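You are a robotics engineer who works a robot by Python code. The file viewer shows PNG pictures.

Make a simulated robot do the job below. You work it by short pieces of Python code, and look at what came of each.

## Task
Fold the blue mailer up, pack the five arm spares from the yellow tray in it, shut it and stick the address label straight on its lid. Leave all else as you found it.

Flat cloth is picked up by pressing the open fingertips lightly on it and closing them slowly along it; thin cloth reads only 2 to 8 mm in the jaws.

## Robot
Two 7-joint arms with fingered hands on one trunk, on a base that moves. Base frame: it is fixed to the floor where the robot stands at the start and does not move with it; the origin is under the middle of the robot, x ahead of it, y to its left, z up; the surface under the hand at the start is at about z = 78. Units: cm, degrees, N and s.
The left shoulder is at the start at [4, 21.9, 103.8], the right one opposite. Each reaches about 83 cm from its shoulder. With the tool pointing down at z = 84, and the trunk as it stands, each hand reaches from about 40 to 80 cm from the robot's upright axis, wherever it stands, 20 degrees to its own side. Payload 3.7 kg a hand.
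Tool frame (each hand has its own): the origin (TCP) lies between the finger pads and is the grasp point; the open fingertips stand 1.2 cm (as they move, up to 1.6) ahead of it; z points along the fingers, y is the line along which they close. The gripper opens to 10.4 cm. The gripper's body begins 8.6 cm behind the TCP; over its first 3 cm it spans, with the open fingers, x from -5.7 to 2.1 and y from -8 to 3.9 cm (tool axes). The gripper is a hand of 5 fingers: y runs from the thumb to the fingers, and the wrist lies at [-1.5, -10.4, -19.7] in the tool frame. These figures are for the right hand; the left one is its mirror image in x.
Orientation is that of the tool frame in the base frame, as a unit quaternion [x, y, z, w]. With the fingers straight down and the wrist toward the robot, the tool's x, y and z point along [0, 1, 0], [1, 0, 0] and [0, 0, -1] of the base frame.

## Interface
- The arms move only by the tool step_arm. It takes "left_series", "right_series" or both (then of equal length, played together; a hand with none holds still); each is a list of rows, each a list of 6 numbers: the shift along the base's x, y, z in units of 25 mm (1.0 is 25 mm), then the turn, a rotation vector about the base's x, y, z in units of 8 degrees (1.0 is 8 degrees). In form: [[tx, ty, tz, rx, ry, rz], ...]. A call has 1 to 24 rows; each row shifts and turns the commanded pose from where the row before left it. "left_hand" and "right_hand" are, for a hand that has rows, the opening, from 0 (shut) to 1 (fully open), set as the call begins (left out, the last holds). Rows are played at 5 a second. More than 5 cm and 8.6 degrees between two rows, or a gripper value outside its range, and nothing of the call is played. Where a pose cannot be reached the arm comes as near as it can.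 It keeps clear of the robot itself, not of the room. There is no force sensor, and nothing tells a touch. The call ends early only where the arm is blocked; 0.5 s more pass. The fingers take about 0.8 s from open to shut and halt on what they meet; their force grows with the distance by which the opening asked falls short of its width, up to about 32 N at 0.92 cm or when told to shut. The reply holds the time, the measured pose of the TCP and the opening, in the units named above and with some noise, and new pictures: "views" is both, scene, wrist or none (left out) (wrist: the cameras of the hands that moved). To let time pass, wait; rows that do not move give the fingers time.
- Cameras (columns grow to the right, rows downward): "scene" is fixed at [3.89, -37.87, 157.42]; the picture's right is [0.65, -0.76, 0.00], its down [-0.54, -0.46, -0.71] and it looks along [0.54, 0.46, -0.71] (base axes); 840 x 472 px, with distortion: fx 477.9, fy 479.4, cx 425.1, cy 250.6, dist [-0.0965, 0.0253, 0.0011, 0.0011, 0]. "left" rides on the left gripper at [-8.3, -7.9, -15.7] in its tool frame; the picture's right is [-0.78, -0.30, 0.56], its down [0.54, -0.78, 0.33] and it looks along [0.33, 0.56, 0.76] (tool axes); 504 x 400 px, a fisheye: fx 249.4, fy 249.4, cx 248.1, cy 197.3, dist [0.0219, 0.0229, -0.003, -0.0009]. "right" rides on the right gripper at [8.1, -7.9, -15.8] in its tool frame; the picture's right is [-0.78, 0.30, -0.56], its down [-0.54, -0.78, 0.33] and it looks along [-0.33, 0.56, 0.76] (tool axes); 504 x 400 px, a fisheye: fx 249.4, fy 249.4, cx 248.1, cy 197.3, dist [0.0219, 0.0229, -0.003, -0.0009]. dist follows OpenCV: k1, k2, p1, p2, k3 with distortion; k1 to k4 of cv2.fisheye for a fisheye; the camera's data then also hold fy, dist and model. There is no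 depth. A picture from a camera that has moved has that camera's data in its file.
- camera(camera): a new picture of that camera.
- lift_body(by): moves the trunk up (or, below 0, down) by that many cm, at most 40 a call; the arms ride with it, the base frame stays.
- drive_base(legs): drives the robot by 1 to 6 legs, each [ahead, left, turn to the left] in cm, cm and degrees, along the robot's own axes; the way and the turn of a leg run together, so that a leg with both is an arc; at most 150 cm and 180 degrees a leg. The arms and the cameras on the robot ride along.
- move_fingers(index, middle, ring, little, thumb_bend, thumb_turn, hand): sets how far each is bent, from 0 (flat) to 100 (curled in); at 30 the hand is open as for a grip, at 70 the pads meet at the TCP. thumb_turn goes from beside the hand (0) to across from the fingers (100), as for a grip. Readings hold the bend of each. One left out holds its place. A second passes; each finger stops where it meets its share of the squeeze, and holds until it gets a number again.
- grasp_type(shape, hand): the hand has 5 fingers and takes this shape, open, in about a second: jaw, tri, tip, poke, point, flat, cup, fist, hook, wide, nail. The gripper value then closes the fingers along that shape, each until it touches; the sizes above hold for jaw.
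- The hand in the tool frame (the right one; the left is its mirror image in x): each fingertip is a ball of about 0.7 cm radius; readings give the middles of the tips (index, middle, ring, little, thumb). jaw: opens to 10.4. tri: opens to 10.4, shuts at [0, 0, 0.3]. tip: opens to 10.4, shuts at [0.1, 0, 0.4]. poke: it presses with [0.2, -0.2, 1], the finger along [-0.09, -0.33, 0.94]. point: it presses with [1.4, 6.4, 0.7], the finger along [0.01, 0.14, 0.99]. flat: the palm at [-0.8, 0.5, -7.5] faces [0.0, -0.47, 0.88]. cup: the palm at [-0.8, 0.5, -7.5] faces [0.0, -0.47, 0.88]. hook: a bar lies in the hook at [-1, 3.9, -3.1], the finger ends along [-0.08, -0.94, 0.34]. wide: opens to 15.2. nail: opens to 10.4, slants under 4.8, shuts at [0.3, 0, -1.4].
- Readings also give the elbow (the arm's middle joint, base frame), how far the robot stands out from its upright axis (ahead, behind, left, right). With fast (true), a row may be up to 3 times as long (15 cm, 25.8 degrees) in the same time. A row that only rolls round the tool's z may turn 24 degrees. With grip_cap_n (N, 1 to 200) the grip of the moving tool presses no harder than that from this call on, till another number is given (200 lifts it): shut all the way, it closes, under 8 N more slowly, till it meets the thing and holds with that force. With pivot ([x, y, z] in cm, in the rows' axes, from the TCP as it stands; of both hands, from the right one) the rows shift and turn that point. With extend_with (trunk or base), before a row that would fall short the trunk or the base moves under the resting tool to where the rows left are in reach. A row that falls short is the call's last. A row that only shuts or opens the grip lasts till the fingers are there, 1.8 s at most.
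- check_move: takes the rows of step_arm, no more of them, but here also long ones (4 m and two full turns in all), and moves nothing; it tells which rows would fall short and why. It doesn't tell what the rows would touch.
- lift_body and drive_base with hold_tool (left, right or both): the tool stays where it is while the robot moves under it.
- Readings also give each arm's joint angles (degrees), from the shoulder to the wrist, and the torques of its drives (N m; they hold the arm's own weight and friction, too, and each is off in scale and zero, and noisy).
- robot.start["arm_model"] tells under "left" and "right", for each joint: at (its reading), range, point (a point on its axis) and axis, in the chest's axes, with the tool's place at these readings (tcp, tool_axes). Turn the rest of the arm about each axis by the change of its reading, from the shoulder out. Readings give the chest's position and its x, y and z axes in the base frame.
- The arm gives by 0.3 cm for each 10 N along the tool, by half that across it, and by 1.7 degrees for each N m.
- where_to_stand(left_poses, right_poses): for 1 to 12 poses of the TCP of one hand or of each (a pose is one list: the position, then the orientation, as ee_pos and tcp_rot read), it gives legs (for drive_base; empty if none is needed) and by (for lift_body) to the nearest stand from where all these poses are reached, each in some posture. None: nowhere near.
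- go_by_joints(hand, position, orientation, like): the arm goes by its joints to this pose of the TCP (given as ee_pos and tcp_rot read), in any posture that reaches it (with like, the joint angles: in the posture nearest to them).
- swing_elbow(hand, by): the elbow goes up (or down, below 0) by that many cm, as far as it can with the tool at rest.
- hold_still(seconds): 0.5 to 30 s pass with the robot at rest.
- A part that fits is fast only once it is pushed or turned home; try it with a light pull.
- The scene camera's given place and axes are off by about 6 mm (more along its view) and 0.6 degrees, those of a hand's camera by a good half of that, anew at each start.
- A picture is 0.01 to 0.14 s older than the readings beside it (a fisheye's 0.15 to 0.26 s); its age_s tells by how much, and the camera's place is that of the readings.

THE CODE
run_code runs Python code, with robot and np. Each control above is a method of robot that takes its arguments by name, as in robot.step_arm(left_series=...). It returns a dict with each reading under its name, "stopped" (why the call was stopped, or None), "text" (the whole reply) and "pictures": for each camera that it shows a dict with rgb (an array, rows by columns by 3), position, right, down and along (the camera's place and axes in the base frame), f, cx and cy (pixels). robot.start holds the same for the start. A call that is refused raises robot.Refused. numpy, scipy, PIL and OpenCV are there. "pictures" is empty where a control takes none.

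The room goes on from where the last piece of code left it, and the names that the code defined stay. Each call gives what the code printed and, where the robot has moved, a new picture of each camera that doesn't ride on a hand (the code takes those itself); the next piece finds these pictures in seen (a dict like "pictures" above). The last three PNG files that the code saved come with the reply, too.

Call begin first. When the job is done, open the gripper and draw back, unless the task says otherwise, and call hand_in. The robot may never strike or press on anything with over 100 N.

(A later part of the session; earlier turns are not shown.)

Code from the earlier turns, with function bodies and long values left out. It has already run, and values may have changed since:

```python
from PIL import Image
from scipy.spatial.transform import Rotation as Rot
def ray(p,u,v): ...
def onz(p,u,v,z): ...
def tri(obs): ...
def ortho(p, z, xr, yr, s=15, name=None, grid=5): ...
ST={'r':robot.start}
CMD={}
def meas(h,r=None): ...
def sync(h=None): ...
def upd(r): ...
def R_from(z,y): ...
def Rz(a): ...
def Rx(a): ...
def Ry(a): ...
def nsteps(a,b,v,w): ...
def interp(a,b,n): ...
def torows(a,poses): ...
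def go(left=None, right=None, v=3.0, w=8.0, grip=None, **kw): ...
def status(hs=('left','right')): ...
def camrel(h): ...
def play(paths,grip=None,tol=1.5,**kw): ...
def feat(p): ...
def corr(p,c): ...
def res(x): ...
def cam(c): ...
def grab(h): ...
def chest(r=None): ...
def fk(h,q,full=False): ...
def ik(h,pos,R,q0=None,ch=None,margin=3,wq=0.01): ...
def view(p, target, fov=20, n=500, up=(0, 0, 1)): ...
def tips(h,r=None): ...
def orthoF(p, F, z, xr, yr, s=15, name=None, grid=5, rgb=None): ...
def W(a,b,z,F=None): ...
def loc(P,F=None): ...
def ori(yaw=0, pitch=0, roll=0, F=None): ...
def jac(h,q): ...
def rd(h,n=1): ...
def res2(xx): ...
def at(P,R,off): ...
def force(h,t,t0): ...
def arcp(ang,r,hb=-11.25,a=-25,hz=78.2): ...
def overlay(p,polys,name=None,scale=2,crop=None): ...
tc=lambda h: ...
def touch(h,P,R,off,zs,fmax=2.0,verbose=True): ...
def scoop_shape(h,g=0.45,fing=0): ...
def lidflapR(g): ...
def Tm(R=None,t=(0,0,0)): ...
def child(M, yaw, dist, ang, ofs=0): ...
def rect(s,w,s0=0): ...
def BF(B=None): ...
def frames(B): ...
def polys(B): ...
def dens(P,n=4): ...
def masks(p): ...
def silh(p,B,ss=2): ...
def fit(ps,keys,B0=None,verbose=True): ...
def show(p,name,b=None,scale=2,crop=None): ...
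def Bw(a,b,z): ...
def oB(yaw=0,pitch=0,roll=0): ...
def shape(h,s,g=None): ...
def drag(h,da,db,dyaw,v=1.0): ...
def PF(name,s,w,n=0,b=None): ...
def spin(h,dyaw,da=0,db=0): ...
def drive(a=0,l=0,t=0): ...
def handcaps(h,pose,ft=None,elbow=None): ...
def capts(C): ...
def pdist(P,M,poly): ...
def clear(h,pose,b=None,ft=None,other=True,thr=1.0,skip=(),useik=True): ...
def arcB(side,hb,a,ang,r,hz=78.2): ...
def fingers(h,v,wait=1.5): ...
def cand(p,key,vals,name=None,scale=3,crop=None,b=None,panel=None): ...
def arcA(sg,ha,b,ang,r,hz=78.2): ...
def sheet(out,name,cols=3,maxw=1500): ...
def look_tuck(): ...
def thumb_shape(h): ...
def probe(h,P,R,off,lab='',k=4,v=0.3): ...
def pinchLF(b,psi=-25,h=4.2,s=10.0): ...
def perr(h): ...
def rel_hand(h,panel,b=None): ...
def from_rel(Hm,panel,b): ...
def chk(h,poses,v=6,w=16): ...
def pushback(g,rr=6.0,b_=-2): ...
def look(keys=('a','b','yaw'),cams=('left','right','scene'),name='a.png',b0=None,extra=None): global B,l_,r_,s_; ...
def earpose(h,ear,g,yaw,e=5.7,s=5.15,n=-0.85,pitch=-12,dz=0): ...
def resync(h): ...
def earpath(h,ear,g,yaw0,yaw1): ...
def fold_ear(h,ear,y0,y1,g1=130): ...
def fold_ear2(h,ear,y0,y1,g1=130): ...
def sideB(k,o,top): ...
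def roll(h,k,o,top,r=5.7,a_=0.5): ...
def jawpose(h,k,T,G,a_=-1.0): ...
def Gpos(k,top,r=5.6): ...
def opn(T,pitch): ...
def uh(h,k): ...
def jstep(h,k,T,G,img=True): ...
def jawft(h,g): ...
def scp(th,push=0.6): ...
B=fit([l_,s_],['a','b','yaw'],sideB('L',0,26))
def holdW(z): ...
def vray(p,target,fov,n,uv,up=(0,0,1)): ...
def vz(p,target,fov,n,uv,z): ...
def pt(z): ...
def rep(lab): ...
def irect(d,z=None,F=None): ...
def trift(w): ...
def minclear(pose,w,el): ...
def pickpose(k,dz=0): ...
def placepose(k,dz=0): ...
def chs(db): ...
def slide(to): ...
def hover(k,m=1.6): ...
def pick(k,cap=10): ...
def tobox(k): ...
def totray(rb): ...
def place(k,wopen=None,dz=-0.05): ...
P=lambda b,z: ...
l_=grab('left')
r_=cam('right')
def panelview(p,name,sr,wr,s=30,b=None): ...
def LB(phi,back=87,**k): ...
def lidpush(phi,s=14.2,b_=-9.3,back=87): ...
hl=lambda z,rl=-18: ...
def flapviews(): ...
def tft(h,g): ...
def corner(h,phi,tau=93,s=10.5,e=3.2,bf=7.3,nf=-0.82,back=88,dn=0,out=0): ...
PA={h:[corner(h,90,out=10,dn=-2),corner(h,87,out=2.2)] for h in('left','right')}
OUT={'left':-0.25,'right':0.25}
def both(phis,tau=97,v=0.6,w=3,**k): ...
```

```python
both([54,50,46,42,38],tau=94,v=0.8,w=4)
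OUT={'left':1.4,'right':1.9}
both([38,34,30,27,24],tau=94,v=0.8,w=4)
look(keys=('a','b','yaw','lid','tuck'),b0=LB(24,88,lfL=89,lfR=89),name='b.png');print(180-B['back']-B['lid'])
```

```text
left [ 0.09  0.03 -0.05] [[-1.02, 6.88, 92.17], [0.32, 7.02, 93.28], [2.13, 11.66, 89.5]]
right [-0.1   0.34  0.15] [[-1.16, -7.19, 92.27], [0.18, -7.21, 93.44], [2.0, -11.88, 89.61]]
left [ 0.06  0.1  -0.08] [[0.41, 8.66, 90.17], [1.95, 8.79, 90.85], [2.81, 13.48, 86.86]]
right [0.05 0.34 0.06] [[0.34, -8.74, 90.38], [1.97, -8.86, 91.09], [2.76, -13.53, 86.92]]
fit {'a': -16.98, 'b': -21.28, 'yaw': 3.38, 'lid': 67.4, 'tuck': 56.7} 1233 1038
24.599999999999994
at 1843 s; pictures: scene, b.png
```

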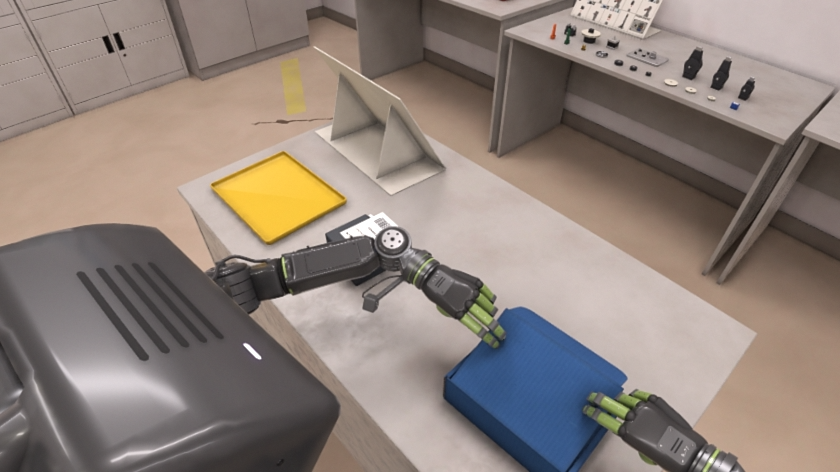

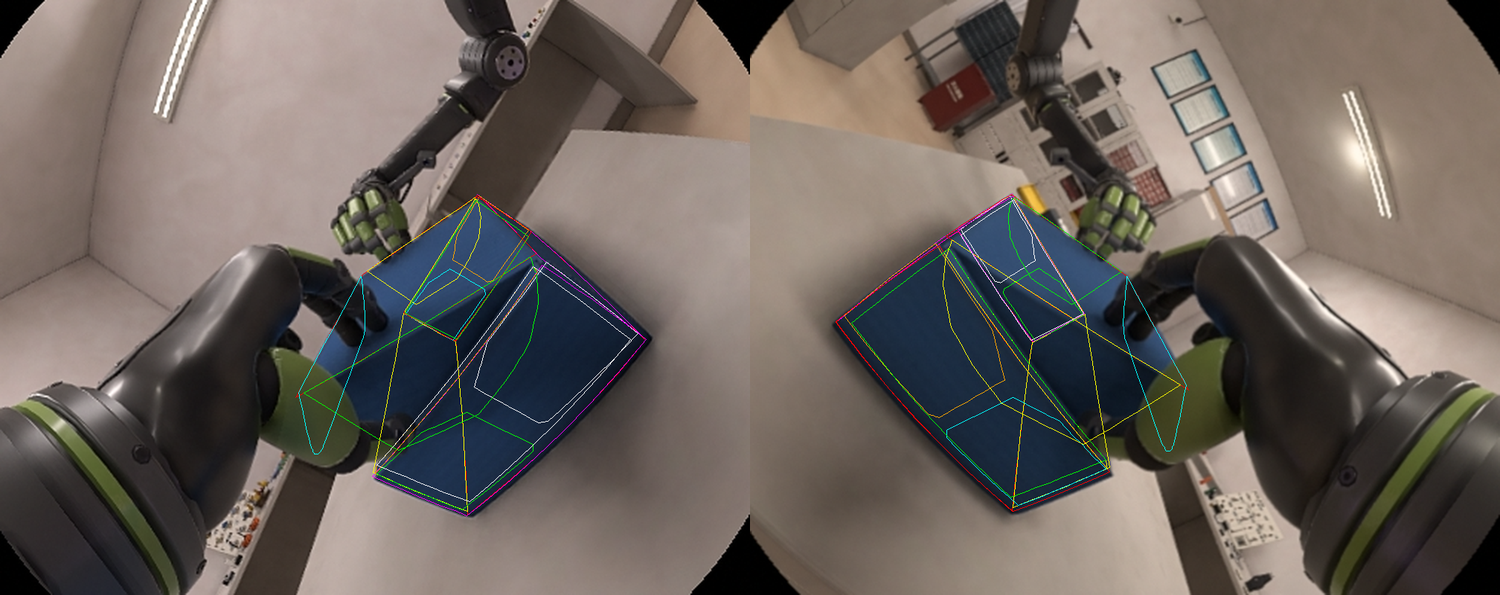

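```python
both([30,38,46,54,58],tau=94,v=1.2,w=6)
go(**{h:corner(h,60,out=7,dn=-3) for h in OUT},v=2)
look(keys=('a','b','yaw','lid','tuck'),b0=LB(48,88,lfL=88,lfR=88),name='b.png');print(180-B['back']-B['lid'])
def tuckgrip(phi,tau,d=4.2,st=9.5,back=88,nt=-0.82,b_=0,lift=0):
    bb=LB(phi,back);M=frames(bb)['lid'][0];ex,ez=M[:3,0],M[:3,2];t=np.radians(tau)
    G=np.array([15.4+d*np.cos(t)+0.82*np.sin(t),d*np.sin(t)-0.82*np.cos(t)]);T=np.array([st,nt])
    D=G-T;m=(T+G)/2;pitch=phi-np.degrees(np.arctan2(D[1],D[0]))
    P=M[:3,3]+ex*m[0]+ez*(m[1]-lift)+(Bw(0,b_,0)-Bw(0,0,0))
    return at(P,oB(0,pitch),np.array([0,0,0.37])),float(np.clip((np.linalg.norm(D)-1.45)/10.3,0,1))
def stop(gap=0,h_=4.8,z=0,rl=18):
    R=oB(-90-5,0,rl);return at(Bw(-7.9-0.11-0.7-gap-0.25,-4.9,78.2+h_+z),R,np.array([0.9,4.84,0.42]))
sp=stop();print(loc(sp[0]+sp[1].apply(trift(8.24)),BF()).round(2)[[0,1,4]],ik('left',*sp)[0].round(),loc(ik('left',*sp)[3][3]).round())
for phi,tau in ((50,57),(29,57),(29,80),(29,108),(20,106)):
    p,g=tuckgrip(phi,tau);q=ik('right',*p);bb=LB(phi,88,tuck=tau)
    print(phi,tau,round(g,2),clear('right',p,bb,ft=tft('right',g),other=sp,thr=0.6),clear('left',sp,bb,ft=trift(8.24),other=False,thr=0.6),q[0].round(),loc(q[3][3]).round())
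```

```text
left [ 0.16  0.04 -0.23] [[-3.53, 8.58, 94.02], [-2.62, 8.67, 95.52], [0.27, 13.42, 92.58]]
right [0.05 0.35 0.01] [[-3.76, -8.74, 94.22], [-2.81, -8.85, 95.72], [0.22, -13.51, 92.74]]
fit {'a': -16.98, 'b': -21.28, 'yaw': 3.6, 'lid': 52.4, 'tuck': 55.8} 4955 799
39.6
[[-10.56  -4.76  82.52]
 [ -8.96  -4.9   83.  ]
 [ -8.99   4.87  82.81]] [ 48.  31. -65. 119.  54. -66. -22.] [-40.  16.  95.]
50 57 0.8 [('lid', 'tt', 0.0), ('tuck', 't1', -0.1), ('OTHER', 'cam', 'wj', -2.6)] [('back', 't1', 0.0), ('lid', 'f3', 0.1)] [ 19. -20. -29. 120. -30. -84.  11.] [-50. -31.  86.]
29 57 0.8 [('lid', 'tt', 0.0), ('tuck', 't1', -0.1), ('OTHER', 'cam', 'wj', 1.8)] [('back', 't1', 0.0)] [ 33. -20. -21. 102. -20. -98.  13.] [-43. -32.  89.]
29 80 0.72 [('lid', 'tt', 0.0), ('tuck', 't1', -0.1)] [('back', 't1', 0.0)] [  40.  -16.  -22.   95.  -11. -107.   18.] [-40. -33.  91.]
29 108 0.58 [('lid', 'tt', 0.0), ('tuck', 't1', -0.1)] [('back', 't1', 0.0)] [  51.   -5.  -34.   87.   14. -112.   34.] [-36. -39.  95.]
20 106 0.59 [('front', 't1', 0.4), ('lid', 'tt', 0.0), ('tuck', 't1', -0.1)] [('back', 't1', 0.0)] [  53.   -7.  -31.   76.   15. -112.   31.] [-35. -38.  96.]
at 1849 s; pictures: scene, b.png
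```

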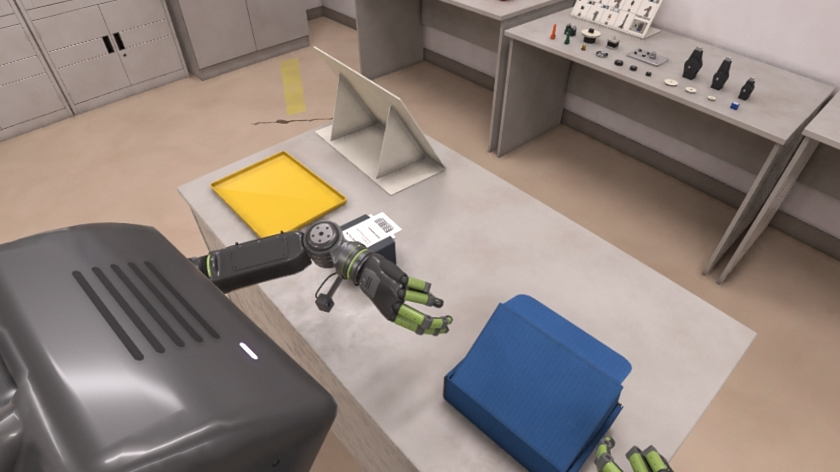

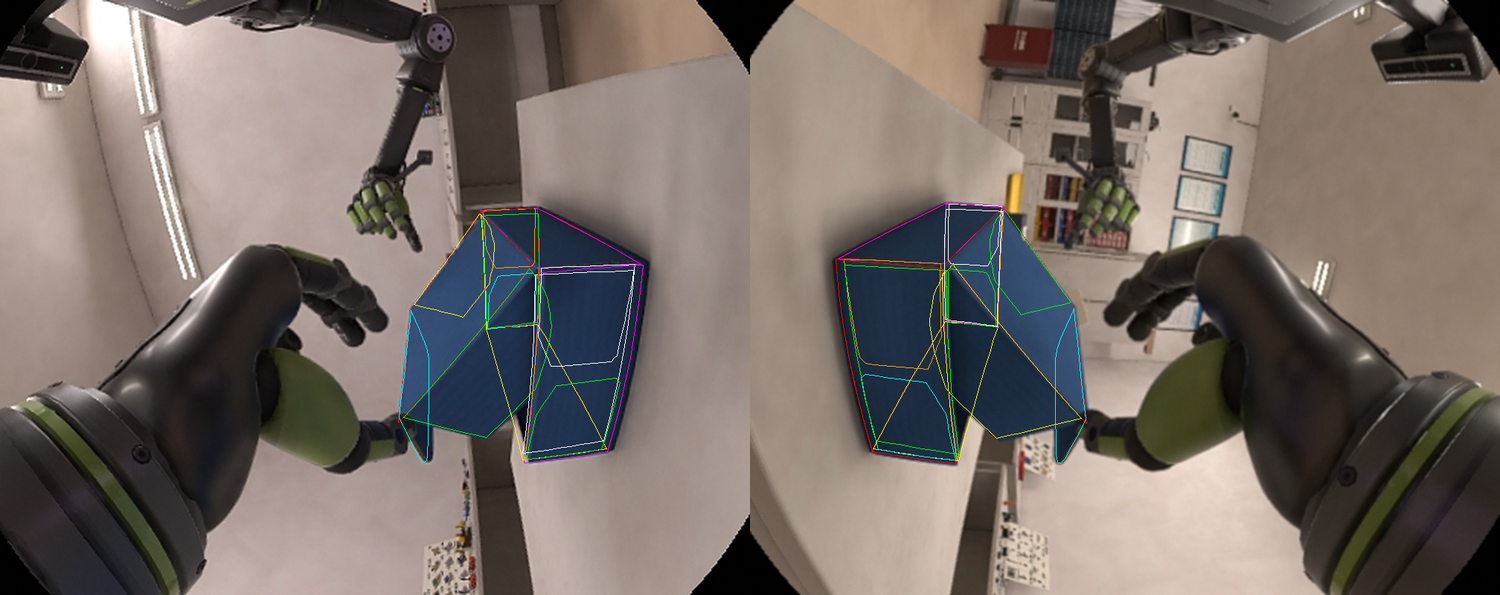

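```python
def stop(gap=0,h_=5.8,z=0,rl=18,pit=18):
    R=oB(-90,pit,rl);f=trift(8.24)
    for _ in range(3):
        d=loc(R.apply(f[1])-R.apply(f[4])+Bw(0,0,0),BF());R=Rz(-np.degrees(np.arctan2(d[0],-d[1])))*R
    return at(Bw(-7.9-0.11-0.7-gap-0.2,-4.7,78.2+h_+z),R,f[1])
sp=stop();print(loc(sp[0]+sp[1].apply(trift(8.24)),BF()).round(2)[[0,1,4]])
print(ST['r']['trunk travel left (down, up)'])
ch0=chest()
q0=np.array([57,39,-50,83,50,-80,0.])
for db,dz in ((0,0),(0,7),(10,0),(10,7),(18,7)):
    c=(ch0[0]+(W(0,db,dz)-W(0,0,0)),ch0[1]);o=[]
    for phi,tau,d in ((40,57,3.8),(29,108,4.2),(19,104,4.2)):
        p,g=tuckgrip(phi,tau,d,7.5);q=ik('right',*p,q0=q0,ch=c);o.append((q[0].round().astype(int).tolist(),round(q[1],1),loc(q[3][3]).round().tolist()))
    q=ik('left',*sp,ch=c);print(db,dz,o,'L',q[0].round(),round(q[1],1))
for phi,tau,d in ((40,57,3.8),(29,57,3.8),(29,108,4.2),(19,104,4.2)):
    p,g=tuckgrip(phi,tau,d,7.5);bb=LB(phi,88,tuck=tau)
    print(phi,tau,round(g,2),clear('right',p,bb,ft=tft('right',g),other=sp,thr=0.6,useik=False),clear('left',sp,bb,ft=trift(8.24),other=False,thr=0.6))
```

```text
[[-10.52  -4.7   83.52]
 [ -8.91  -4.7   84.  ]
 [ -8.91   4.58  80.94]]
[-36.9, 10.2]
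0 0 [([51, 15, -60, 116, 2, -97, 60], np.float64(0.0), [-36.0, -49.0, 94.0]), ([59, 11, -56, 98, 30, -102, 56], np.float64(0.0), [-34.0, -47.0, 98.0]), ([60, 8, -55, 87, 36, -102, 52], np.float64(0.0), [-33.0, -46.0, 99.0])] L [ 43.  41. -66. 119.  64. -41. -31.] 0.0
0 7 [([41, 15, -62, 112, -7, -88, 60], np.float64(0.0), [-40.0, -50.0, 97.0]), ([51, 12, -58, 95, 24, -94, 55], np.float64(0.0), [-36.0, -48.0, 101.0]), ([53, 9, -57, 84, 31, -94, 51], np.float64(0.0), [-35.0, -46.0, 102.0])] L [ 36.  39. -68. 110.  64. -33. -41.] 0.0
10 0 [([45, 32, -51, 126, 10, -90, 56], np.float64(0.0), [-40.0, -48.0, 95.0]), ([55, 26, -50, 107, 36, -99, 50], np.float64(0.0), [-37.0, -46.0, 98.0]), ([57, 23, -50, 97, 42, -100, 46], np.float64(0.0), [-35.0, -44.0, 98.0])] L [ 42.  22. -66. 111.  49. -48. -22.] 0.0
10 7 [([35, 32, -52, 122, 0, -80, 56], np.float64(0.0), [-44.0, -48.0, 98.0]), ([47, 27, -52, 104, 30, -91, 50], np.float64(0.0), [-39.0, -46.0, 101.0]), ([50, 23, -53, 94, 37, -92, 46], np.float64(0.0), [-38.0, -44.0, 102.0])] L [ 34.  21. -66. 103.  48. -41. -32.] 0.0
18 7 [([29, 45, -43, 125, 9, -70, 54], np.float64(0.0), [-49.0, -46.0, 100.0]), ([44, 39, -47, 107, 36, -85, 44], np.float64(0.0), [-42.0, -44.0, 103.0]), ([48, 34, -48, 96, 42, -88, 39], np.float64(0.0), [-40.0, -42.0, 103.0])] L [ 33.   6. -65.  93.  41. -44. -30.] 0.0
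40 57 0.95 [('lid', 'tt', 0.0), ('tuck', 't1', -0.1), ('OTHER', 'th', 'f3', 1.7)] [('back', 't1', -0.0), ('lid', 't1', 0.3)]
29 57 0.95 [('lid', 'tt', 0.0), ('tuck', 't1', -0.1)] [('back', 't1', -0.0), ('lid', 't1', 0.3)]
29 108 0.73 [('lid', 'f2', -0.2), ('tuck', 'f2', -0.2)] [('back', 't1', -0.0), ('lid', 't1', 0.3)]
19 104 0.75 [('front', 't1', 0.1), ('lid', 'f2', -0.1), ('tuck', 'f2', -0.1)] [('back', 't1', -0.0), ('lid', 't1', 0.3)]
at 1849 s; pictures: none, as the robot has not moved
```

```python
go(right=(Bw(-3,-22,100),oB(70,20,-20)),v=3)
shape('right','jaw',1.0)
p1,g=tuckgrip(40,56,3.8,8,lift=7);p2,g=tuckgrip(40,54,3.8,8,lift=1.2)
mid=(Bw(0,-12,104),oB(35,15,0))
print([clear('right',q,ft=jawft('right',1),thr=0.8) for q in interp(CMD['right'],mid,3)+interp(mid,p1,3)+interp(p1,p2,2)])
go(right=[mid,p1],v=3)
s1=stop(gap=4,z=3);s1=(s1[0]+(Bw(0,8,0)-Bw(0,0,0)),s1[1])
print([clear('left',q,ft=trift(8.24),thr=0.8) for q in interp(CMD['left'],s1,4)+interp(s1,stop(gap=1.5),3)])
go(left=[s1,stop(gap=1.5)],v=2.5,grip={'left':0.8})
look(keys=('a','b','yaw','lid'),name='b.png');print(180-B['back']-B['lid']);status()
```

```text
[[], [], [], [], [], [], [], []]
[[], [], [], [], [], [], [('OTHER', 'palm2', 'tt', 2.6)]]
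fit {'a': -17.0, 'b': -21.33, 'yaw': 3.9, 'lid': 53.0} 3299 3210
39.0
left pos [ 35.82 -24.5   82.63] err [ 0.06  0.07 -0.05] rerr [ 0.   0.1 -0.3] q [37.1, 40.1, -60.3, 121.8, 60.7, -45.0, -31.3] elb [24.57, 19.27, 93.4] w 8.33 bend [38.0, 38.0, 95.0, 96.0, 38.0, 98.0]
right pos [ 44.71 -24.9   99.07] err [0.18 0.36 0.06] rerr [-0.1  0.   0.1] q [58.2, 12.0, -59.3, 125.2, 8.3, -112.1, 61.2] elb [26.38, -49.37, 97.45] w 9.8 bend [31.0, 30.0, 30.0, 30.0, 33.0, 97.0]
at 1860 s; pictures: scene, b.png
```

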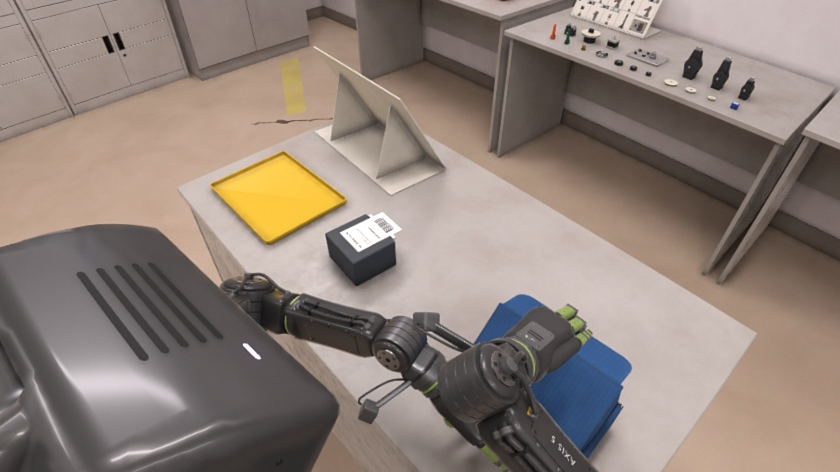

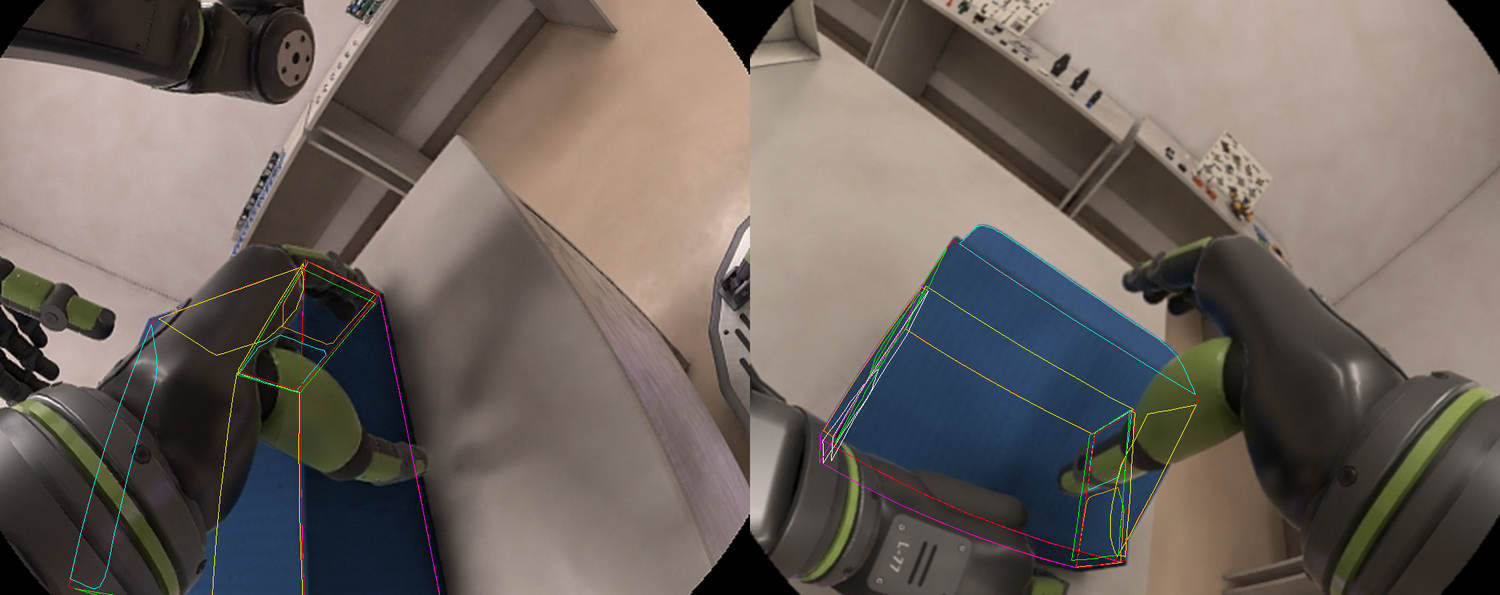

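```python
go(left=[stop(gap=0.0)]*2,v=0.6);print(perr('left'),loc(tips('left'),BF())[[1,4]].round(2).tolist())
def est(back=88):
    T=loc(tips('right'),BF());H=np.array([-7.9-7.4*np.cos(np.radians(back)),78.2+7.4]);t=T[4,[0,2]]-H
    phi=np.degrees(np.arctan2(t[1],t[0])-np.arcsin(0.82/np.linalg.norm(t)))
    C=H+15.4*np.array([np.cos(np.radians(phi)),np.sin(np.radians(phi))]);f=T[:2,[0,2]].mean(0)-C
    ang=np.degrees(np.arctan2(f[1],f[0])-np.arcsin(0.82/np.linalg.norm(f)));tip=C+6.7*np.array([np.cos(np.radians(ang)),np.sin(np.radians(ang))])
    return 'phi %.1f tau %.1f d %.1f tip a %.2f h %.2f | err %s L %s w %.2f'%(phi,phi-ang,np.linalg.norm(f),tip[0],tip[1]-78.2,perr('right'),perr('left'),ST['r']['right_grip_width'])
def tg(phi,tau,d=4.2,**k):
    p,g=tuckgrip(phi,tau,d,8,b_=0.6,**k);go(right=[p]*3,grip={'right':g},v=0.6,w=3);print((phi,tau),est())
go(right=tuckgrip(40,54,3.8,8,lift=1.2,b_=0.6)[0],v=1.2)
for a in ((39,55,3.8),(34,56,3.8),(29,58,3.9)): tg(*a)
l_=cam('left');r_=cam('right')
sheet([show(l_,None,LB(29,88,tuck=58)),show(r_,None,LB(29,88,tuck=58))],'b.png',2)
```

```text
[ 0.08  0.15 -0.09] [[-8.78, -4.56, 83.93], [-8.77, 4.77, 80.91]]
(39, 55) phi 40.1 tau 56.7 d 4.1 tip a 10.04 h 15.42 | err [0.05 0.48 0.13] L [ 0.07  0.15 -0.1 ] w 9.47
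(34, 56) phi 34.2 tau 57.0 d 3.9 tip a 10.75 h 13.46 | err [-0.01  0.37 -0.02] L [ 0.08  0.16 -0.1 ] w 9.64
(29, 58) phi 29.8 tau 60.3 d 4.1 tip a 10.98 h 11.63 | err [0.01 0.4  0.06] L [ 0.07  0.16 -0.1 ] w 8.93
at 1875 s; pictures: scene, b.png
```

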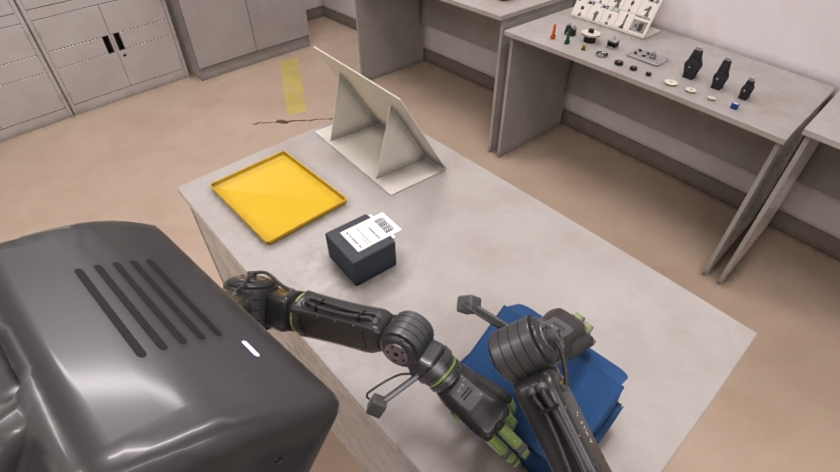

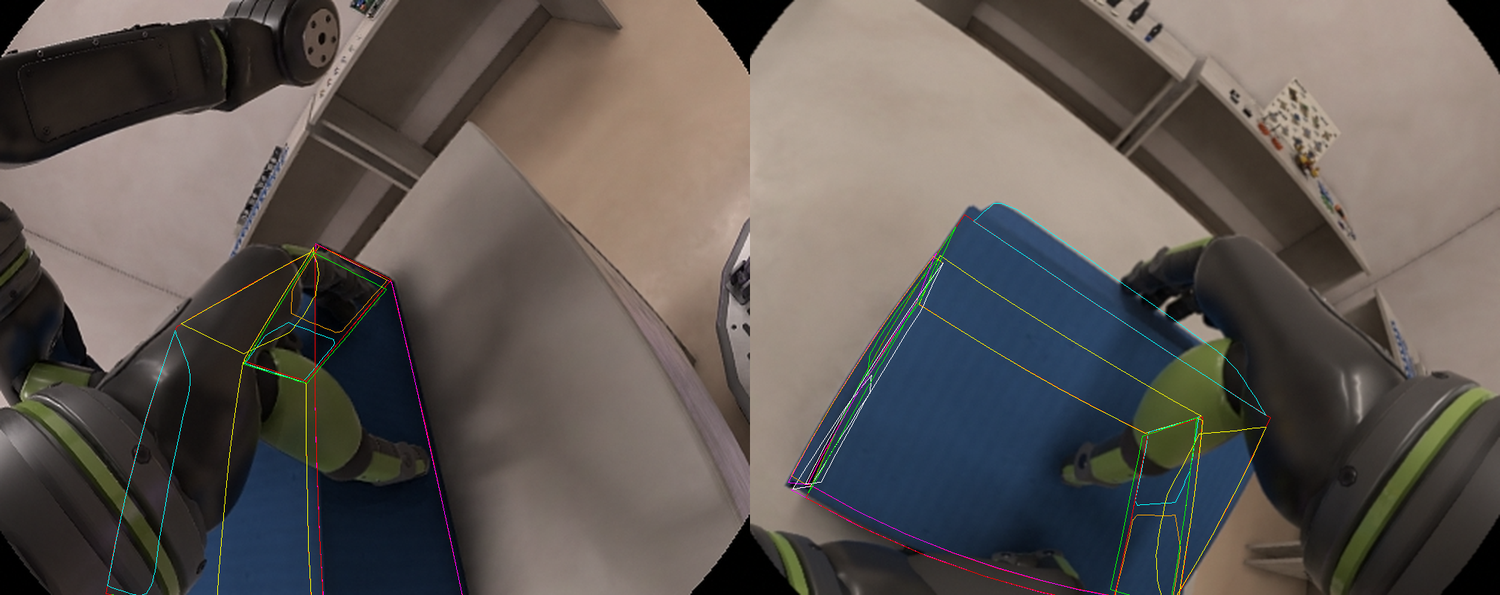

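```python
for a in ((29,72,4.0),(29,85,4.1),(29,96,4.2),(29,104,4.2)): tg(*a,back=89)
l_=cam('left');r_=cam('right');s_=cam('scene')
Bt=fit([l_,r_,s_],['a','b','yaw','lid','back'],LB(29,89,tuck=104))
sheet([show(l_,None,Bt),show(r_,None,Bt)],'b.png',2)
```

```text
(29, 72) phi 27.4 tau 68.6 d 3.8 tip a 10.55 h 10.09 | err [0.02 0.49 0.01] L [ 0.1   0.13 -0.13] w 9.19
(29, 85) phi 27.3 tau 79.6 d 3.9 tip a 9.63 h 9.15 | err [0.03 0.31 0.02] L [ 0.07  0.15 -0.14] w 9.19
(29, 96) phi 27.3 tau 85.7 d 4.2 tip a 9.04 h 8.74 | err [0.16 0.42 0.07] L [ 0.06  0.14 -0.13] w 9.19
(29, 104) phi 28.9 tau 94.5 d 4.6 tip a 8.09 h 8.74 | err [-0.01  0.35  0.13] L [ 0.1   0.14 -0.24] w 9.19
fit {'a': -16.88, 'b': -21.45, 'yaw': 3.67, 'lid': 65.0, 'back': 89.0} 2289 1547
at 1888 s; pictures: scene, b.png
```

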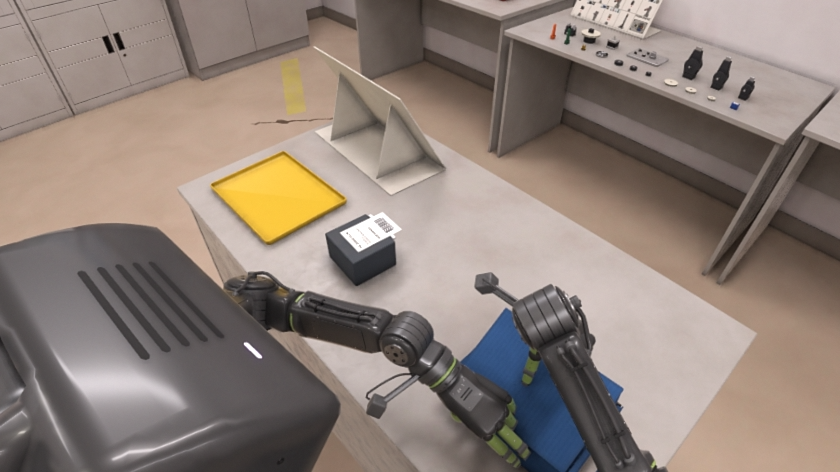

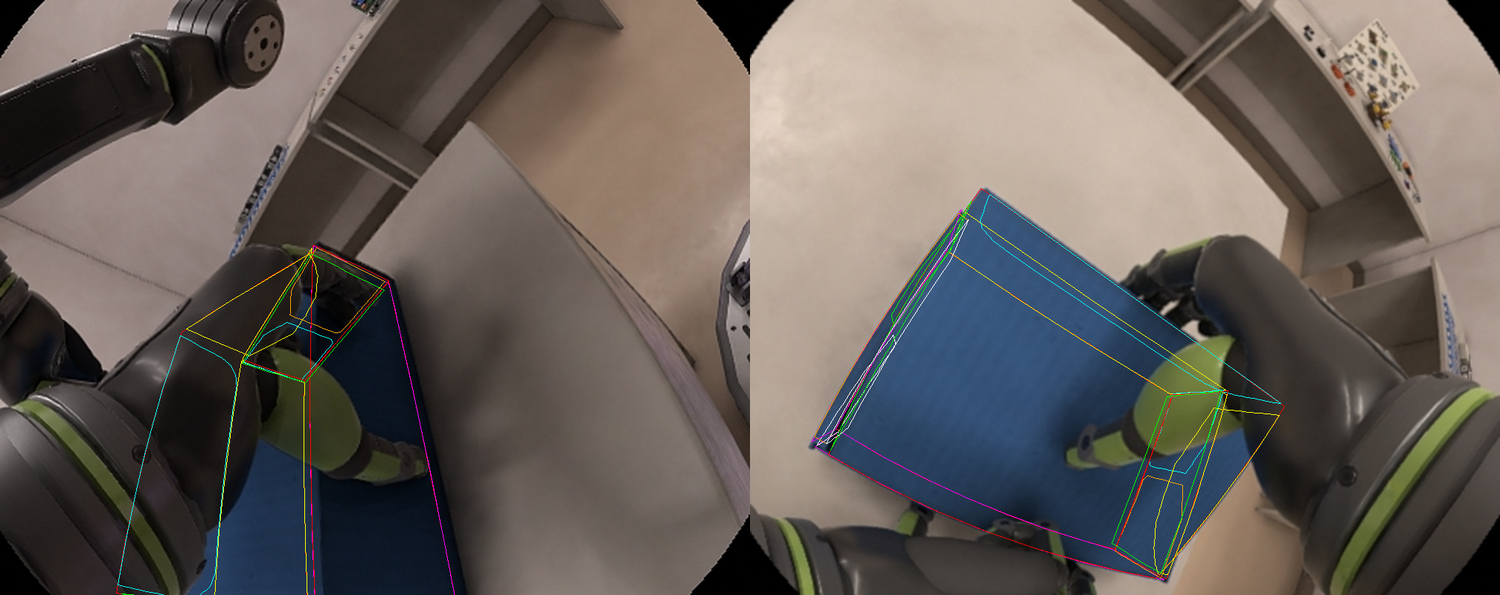

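```python
r=upd(robot.hold_still(seconds=1.5));print(r['right_grip_width'],r['right_bend'],r['right_fingertips'])
print(loc(tips('right'),BF(Bt)).round(2),loc(tips('left'),BF(Bt))[[1,4]].round(2))
print(r['text'][:1500])
r_=cam('right');s_=cam('scene')
sheet([overlay(s_,[polys(Bt)[k] for k in('lid','tuck','front','oR')],None,6,(540,330,665,455)),Image.fromarray(view(r_,Bw(6,11,89),30,750))],'a.png',2)
```

```text
9.19 [36.0, 37.0, 39.0, 40.0, 34.0, 98.0] [[0.65, 5.06, 0.49], [-1.08, 4.99, 0.38], [-2.8, 4.76, -0.03], [-4.23, 4.83, -1.44], [-0.03, -4.57, 0.52]]
[[ 7.82  1.75 89.18]
 [ 7.77  0.02 89.31]
 [ 7.59 -1.7  89.75]
 [ 7.81 -3.12 91.16]
 [-1.76  1.05 90.16]] [[-8.81 -4.47 83.78]
 [-8.97  5.04 80.72]]
t: 1891.1
left_ee_pos: [37.34, -24.64, 82.44]
left_tcp_rot: [0.975, -0.054, 0.147, 0.158]
left_grip_width: 8.36
left_shape: tri
left_bend: [38.0, 38.0, 95.0, 96.0, 38.0, 99.0]
left_fingertips: [[-0.85, 4.88, 0.35], [0.97, 4.85, 0.41], [2.51, -0.68, -5.46], [3.58, -0.82, -6.16], [0.0, -5.09, 0.26]]
left_joint angles: [38.3, 39.3, -60.1, 119.2, 62.4, -44.7, -32.4]
left_joint torques: [11.08, 3.13, 7.11, 4.81, -0.51, 1.12, -0.38]
left_elbow: [24.97, 18.86, 93.81]
right_ee_pos: [49.67, -24.72, 90.2]
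right_tcp_rot: [0.731, 0.681, -0.038, -0.036]
right_grip_width: 9.19
right_shape: jaw
right_bend: [36.0, 37.0, 39.0, 40.0, 34.0, 98.0]
right_fingertips: [[0.65, 5.06, 0.49], [-1.08, 4.99, 0.38], [-2.8, 4.76, -0.03], [-4.23, 4.83, -1.44], [-0.03, -4.57, 0.52]]
right_joint angles: [65.5, 12.2, -63.2, 95.7, 37.0, -98.8, 61.2]
right_joint torques: [10.12, -0.93, 4.8, 2.21, 0.2, -0.28, 0.09]
right_elbow: [27.76, -49.85, 100.79]
trunk travel left (down, up): [-36.9, 10.2]
robot x, y, heading: [-1.06, -18.52, -7.9]
stands out: [59.0, 36.3, 48.1, 33.5]
chest position: [-0.77, -18.65, 113.11]
chest axes: [[0.9905, -0.1378, -0.002], [0.1378, 0.9905, -0.0006], [0.0021, 0.0004, 1.0]]
at 1891 s; pictures: scene, a.png
```

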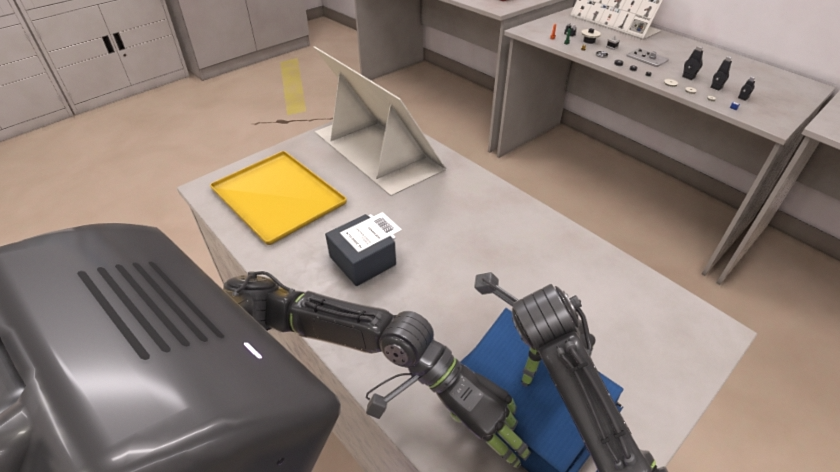

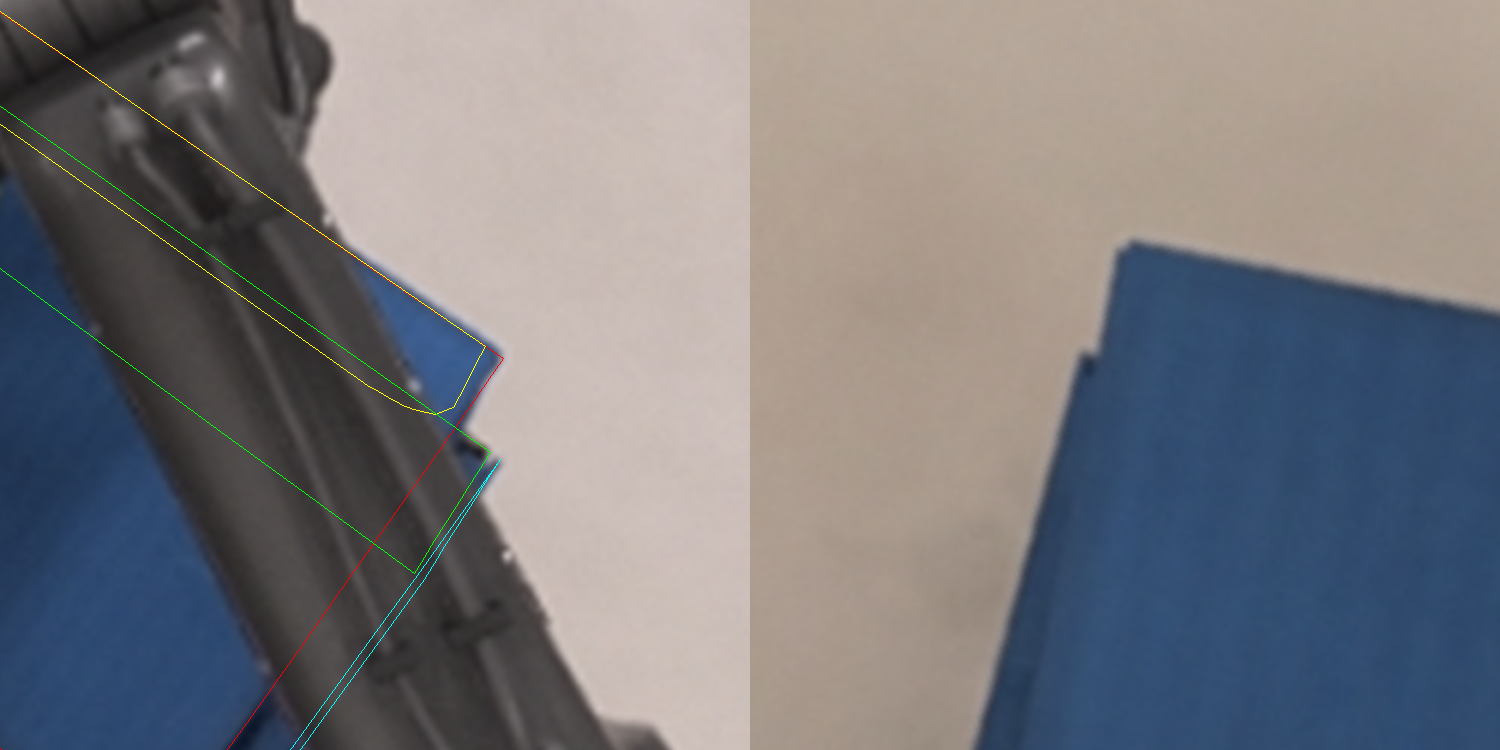

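```python
B.update(a=Bt['a'],b=Bt['b'],yaw=Bt['yaw'])
eb=Bw(0,1,0)-Bw(0,0,0);ea=Bw(1,0,0)-Bw(0,0,0)
def rotabout(pose,P,deg):
    Rr=Rot.from_rotvec(eb*np.radians(deg));return (P+Rr.apply(pose[0]-P),Rr*pose[1])
def st3(lab):
    T=loc(tips('right'),BF());l=cam('left');r=cam('right');s=cam('scene')
    bt=fit([l,r,s],['lid','back'],dict(B,**CUR),verbose=False);phi=180-bt['back']-bt['lid']
    H=np.array([-7.9-7.4*np.cos(np.radians(bt['back'])),85.6]);C=H+15.4*np.array([np.cos(np.radians(phi)),np.sin(np.radians(phi))]);f=T[:2,[0,2]].mean(0)-C
    ang=np.degrees(np.arctan2(f[1],f[0])-np.arcsin(0.82/np.linalg.norm(f)));tip=C+6.7*np.array([np.cos(np.radians(ang)),np.sin(np.radians(ang))])
    CUR.update(lid=bt['lid'],back=bt['back'],tuck=phi-ang)
    print(lab,'back',bt['back'],'phi %.1f tau %.1f tip a %.2f h %.2f'%(phi,phi-ang,tip[0],tip[1]-78.2),'F',(T[:2,[0,2]].mean(0)-[0,78.2]).round(2),'T',(T[4,[0,2]]-[0,78.2]).round(2),perr('right'),perr('left'))
    return l,r,s
CUR=dict(lid=65,back=89,tuck=96,lfL=88,lfR=88)
Fp=tips('right')[:2].mean(0)
p=rotabout(CMD['right'],Fp,-2.0);p=(p[0]-ea*0.75+[0,0,0.05],p[1])
go(right=[p]*3,v=0.4,w=2)
l_,r_,s_=st3('back')
sheet([show(l_,None,dict(B,**CUR)),show(r_,None,dict(B,**CUR))],'b.png',2)
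```

```text
back back 86.9 phi 26.6 tau 106.6 tip a 6.63 h 7.70 F [ 6.87 11.08] T [-1.9  11.65] [0.03 0.36 0.09] [ 0.07  0.12 -0.17]
at 1897 s; pictures: scene, b.png
```

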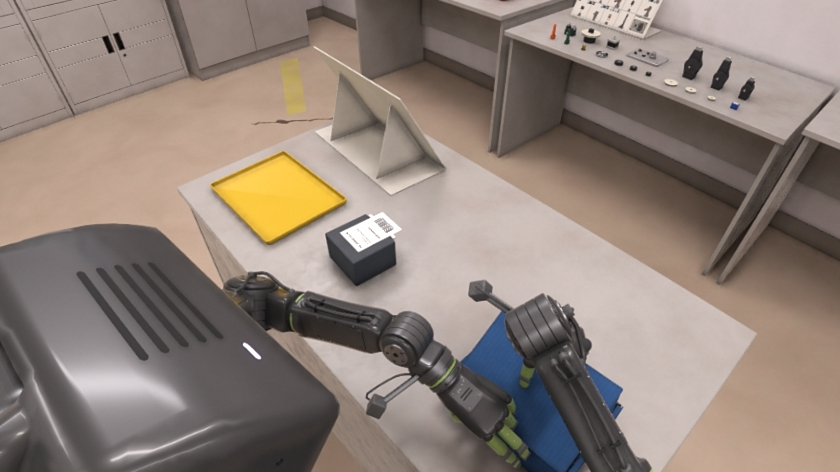

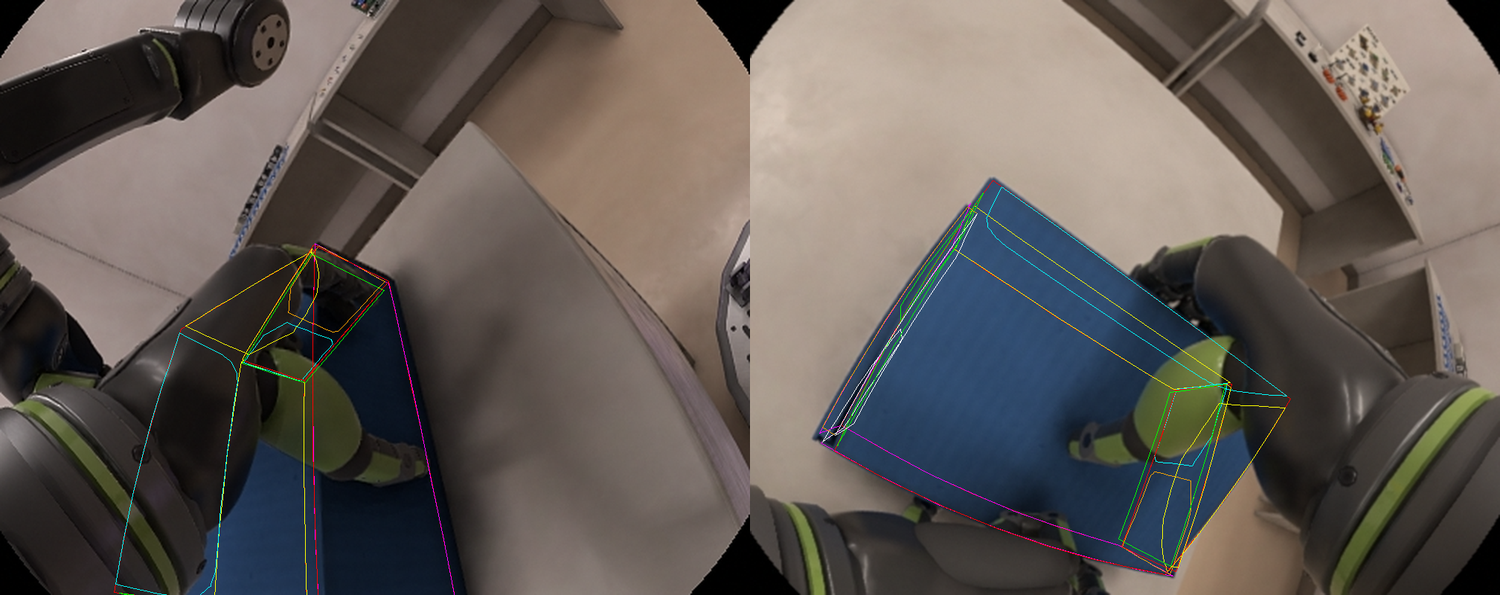

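```python
Hh=Bw(-8.3,0,85.6);p0=CMD['right']
for dg in (3.5,7):
    p=rotabout(p0,Hh,dg);p=(p[0]+ea*0.02*dg,p[1])
    go(right=[p]*2,v=0.4,w=2);CUR['lid']+=3.5
    l_,r_,s_=st3(dg)
sheet([show(l_,None,dict(B,**CUR)),show(r_,None,dict(B,**CUR))],'b.png',2)
```

```text
3.5 back 86.9 phi 26.1 tau 108.6 tip a 6.40 h 7.53 F [ 6.88 10.15] T [-1.99 11.45] [0.16 0.4  0.02] [ 0.07  0.09 -0.02]
7 back 87.5 phi 24.1 tau 110.0 tip a 6.32 h 7.01 F [6.98 9.28] T [-1.84 11.1 ] [0.06 0.29 0.06] [ 0.08  0.06 -0.03]
at 1903 s; pictures: scene, b.png
```

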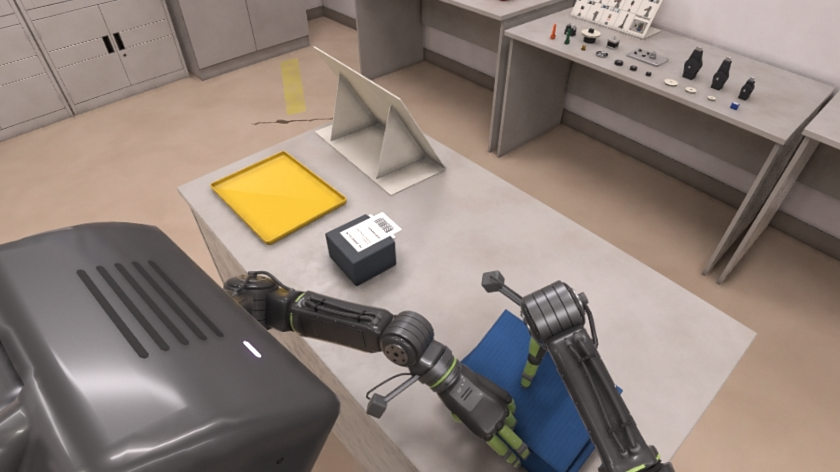

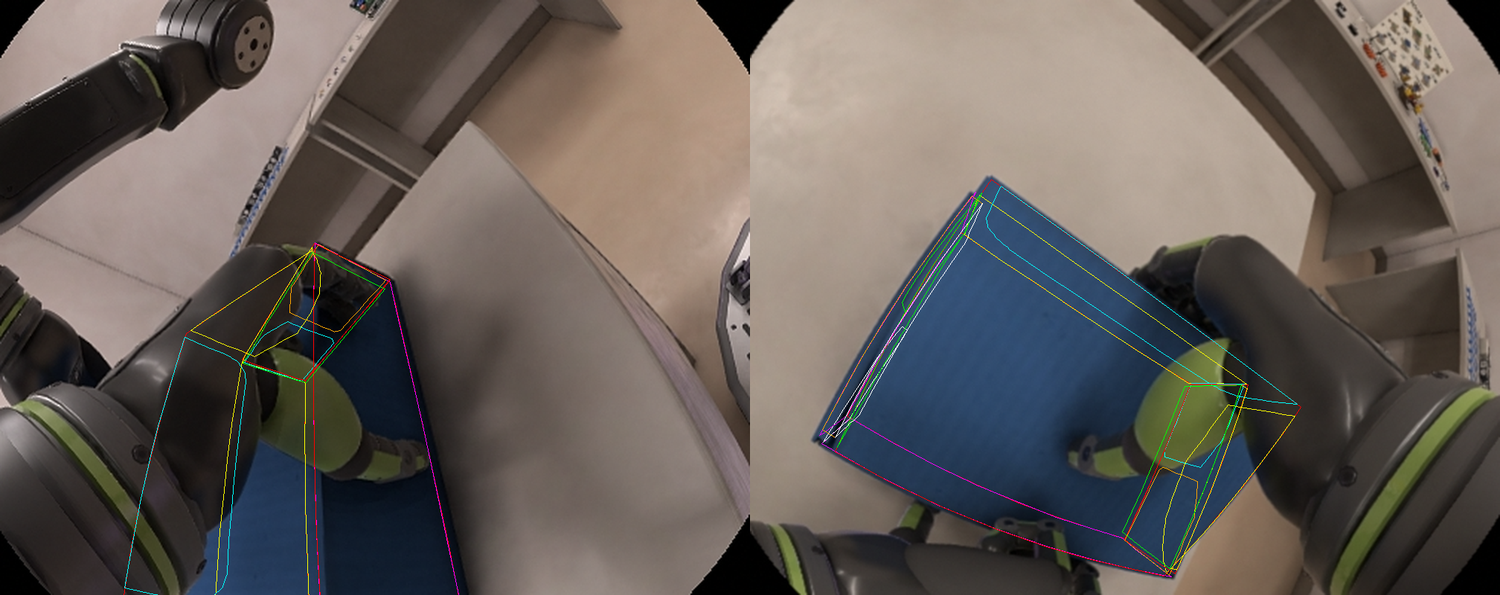

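```python
p0=CMD['right'];Fp=tips('right')[:2].mean(0)
for dg,fw in ((-3,0.15),(-6,0.4)):
    p=rotabout(p0,Fp,dg);p=(p[0]+ea*fw,p[1])
    go(right=[p]*2,v=0.4,w=2);CUR['lid']+=3.5
    l_,r_,s_=st3(dg)
sheet([show(l_,None,dict(B,**CUR)),show(r_,None,dict(B,**CUR))],'b.png',2)
```

```text
-3 back 86.9 phi 24.5 tau 106.3 tip a 6.67 h 7.15 F [7.17 9.46] T [-1.73 10.87] [0.04 0.4  0.2 ] [ 0.09  0.07 -0.03]
-6 back 86.9 phi 20.4 tau 104.0 tip a 6.88 h 6.11 F [7.35 9.29] T [-1.53 10.26] [0.01 0.27 0.15] [ 0.09  0.07 -0.03]
at 1909 s; pictures: scene, b.png
```

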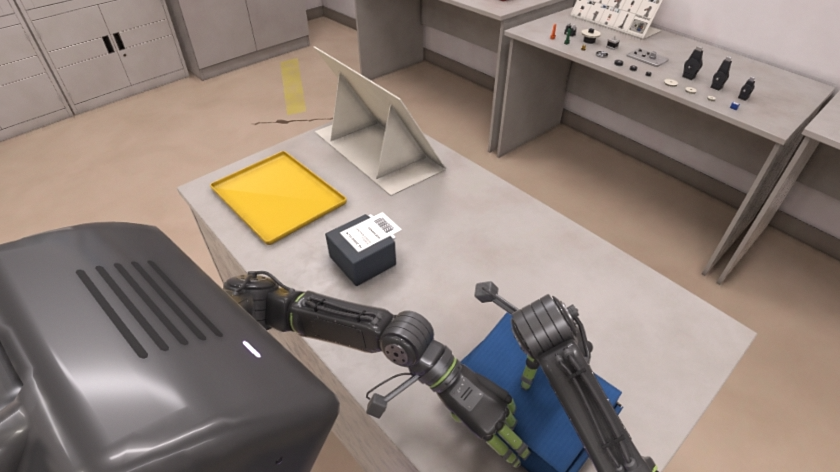

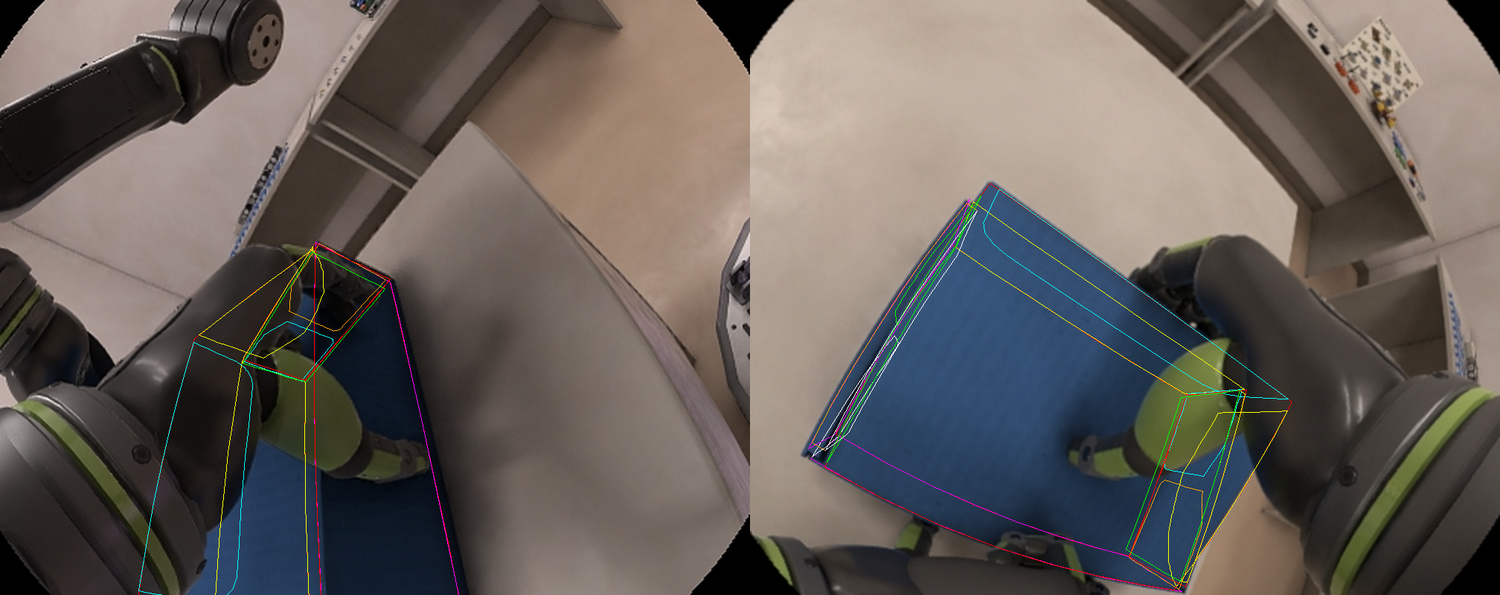

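```python
p=rotabout(p0,Fp,-9);p=(p[0]+ea*0.7,p[1])
go(right=[p]*2,v=0.4,w=2);CUR['lid']+=3.5;st3(-9)
def thumbpress(phi,s,pitch=8,dn=0,b_=0.6):
    bb=LB(phi,88);P=PF('lid',s,0,-0.82+dn,bb)+eb*b_
    return at(P,oB(0,pitch),np.array([0,-5.93,0.19]))
go(right=[thumbpress(14,7.0,0)]*4,grip={'right':1.0},v=0.6,w=4);CUR['lid']+=3;l_,r_,s_=st3('open')
sheet([show(l_,None,dict(B,**dict(CUR,tuck=95))),show(r_,None,dict(B,**dict(CUR,tuck=95)))],'b.png',2)
```

```text
-9 back 87.5 phi 17.2 tau 99.5 tip a 7.38 h 5.31 F [7.66 9.39] T [-1.26  9.87] [0.06 0.36 0.21] [ 0.08  0.07 -0.03]
open back 88.4 phi 14.8 tau 51.5 tip a 12.15 h 7.33 F [10.33  9.71] T [-1.62 10.05] [ 0.02  0.32 -0.01] [ 0.09  0.08 -0.04]
at 1916 s; pictures: scene, b.png
```

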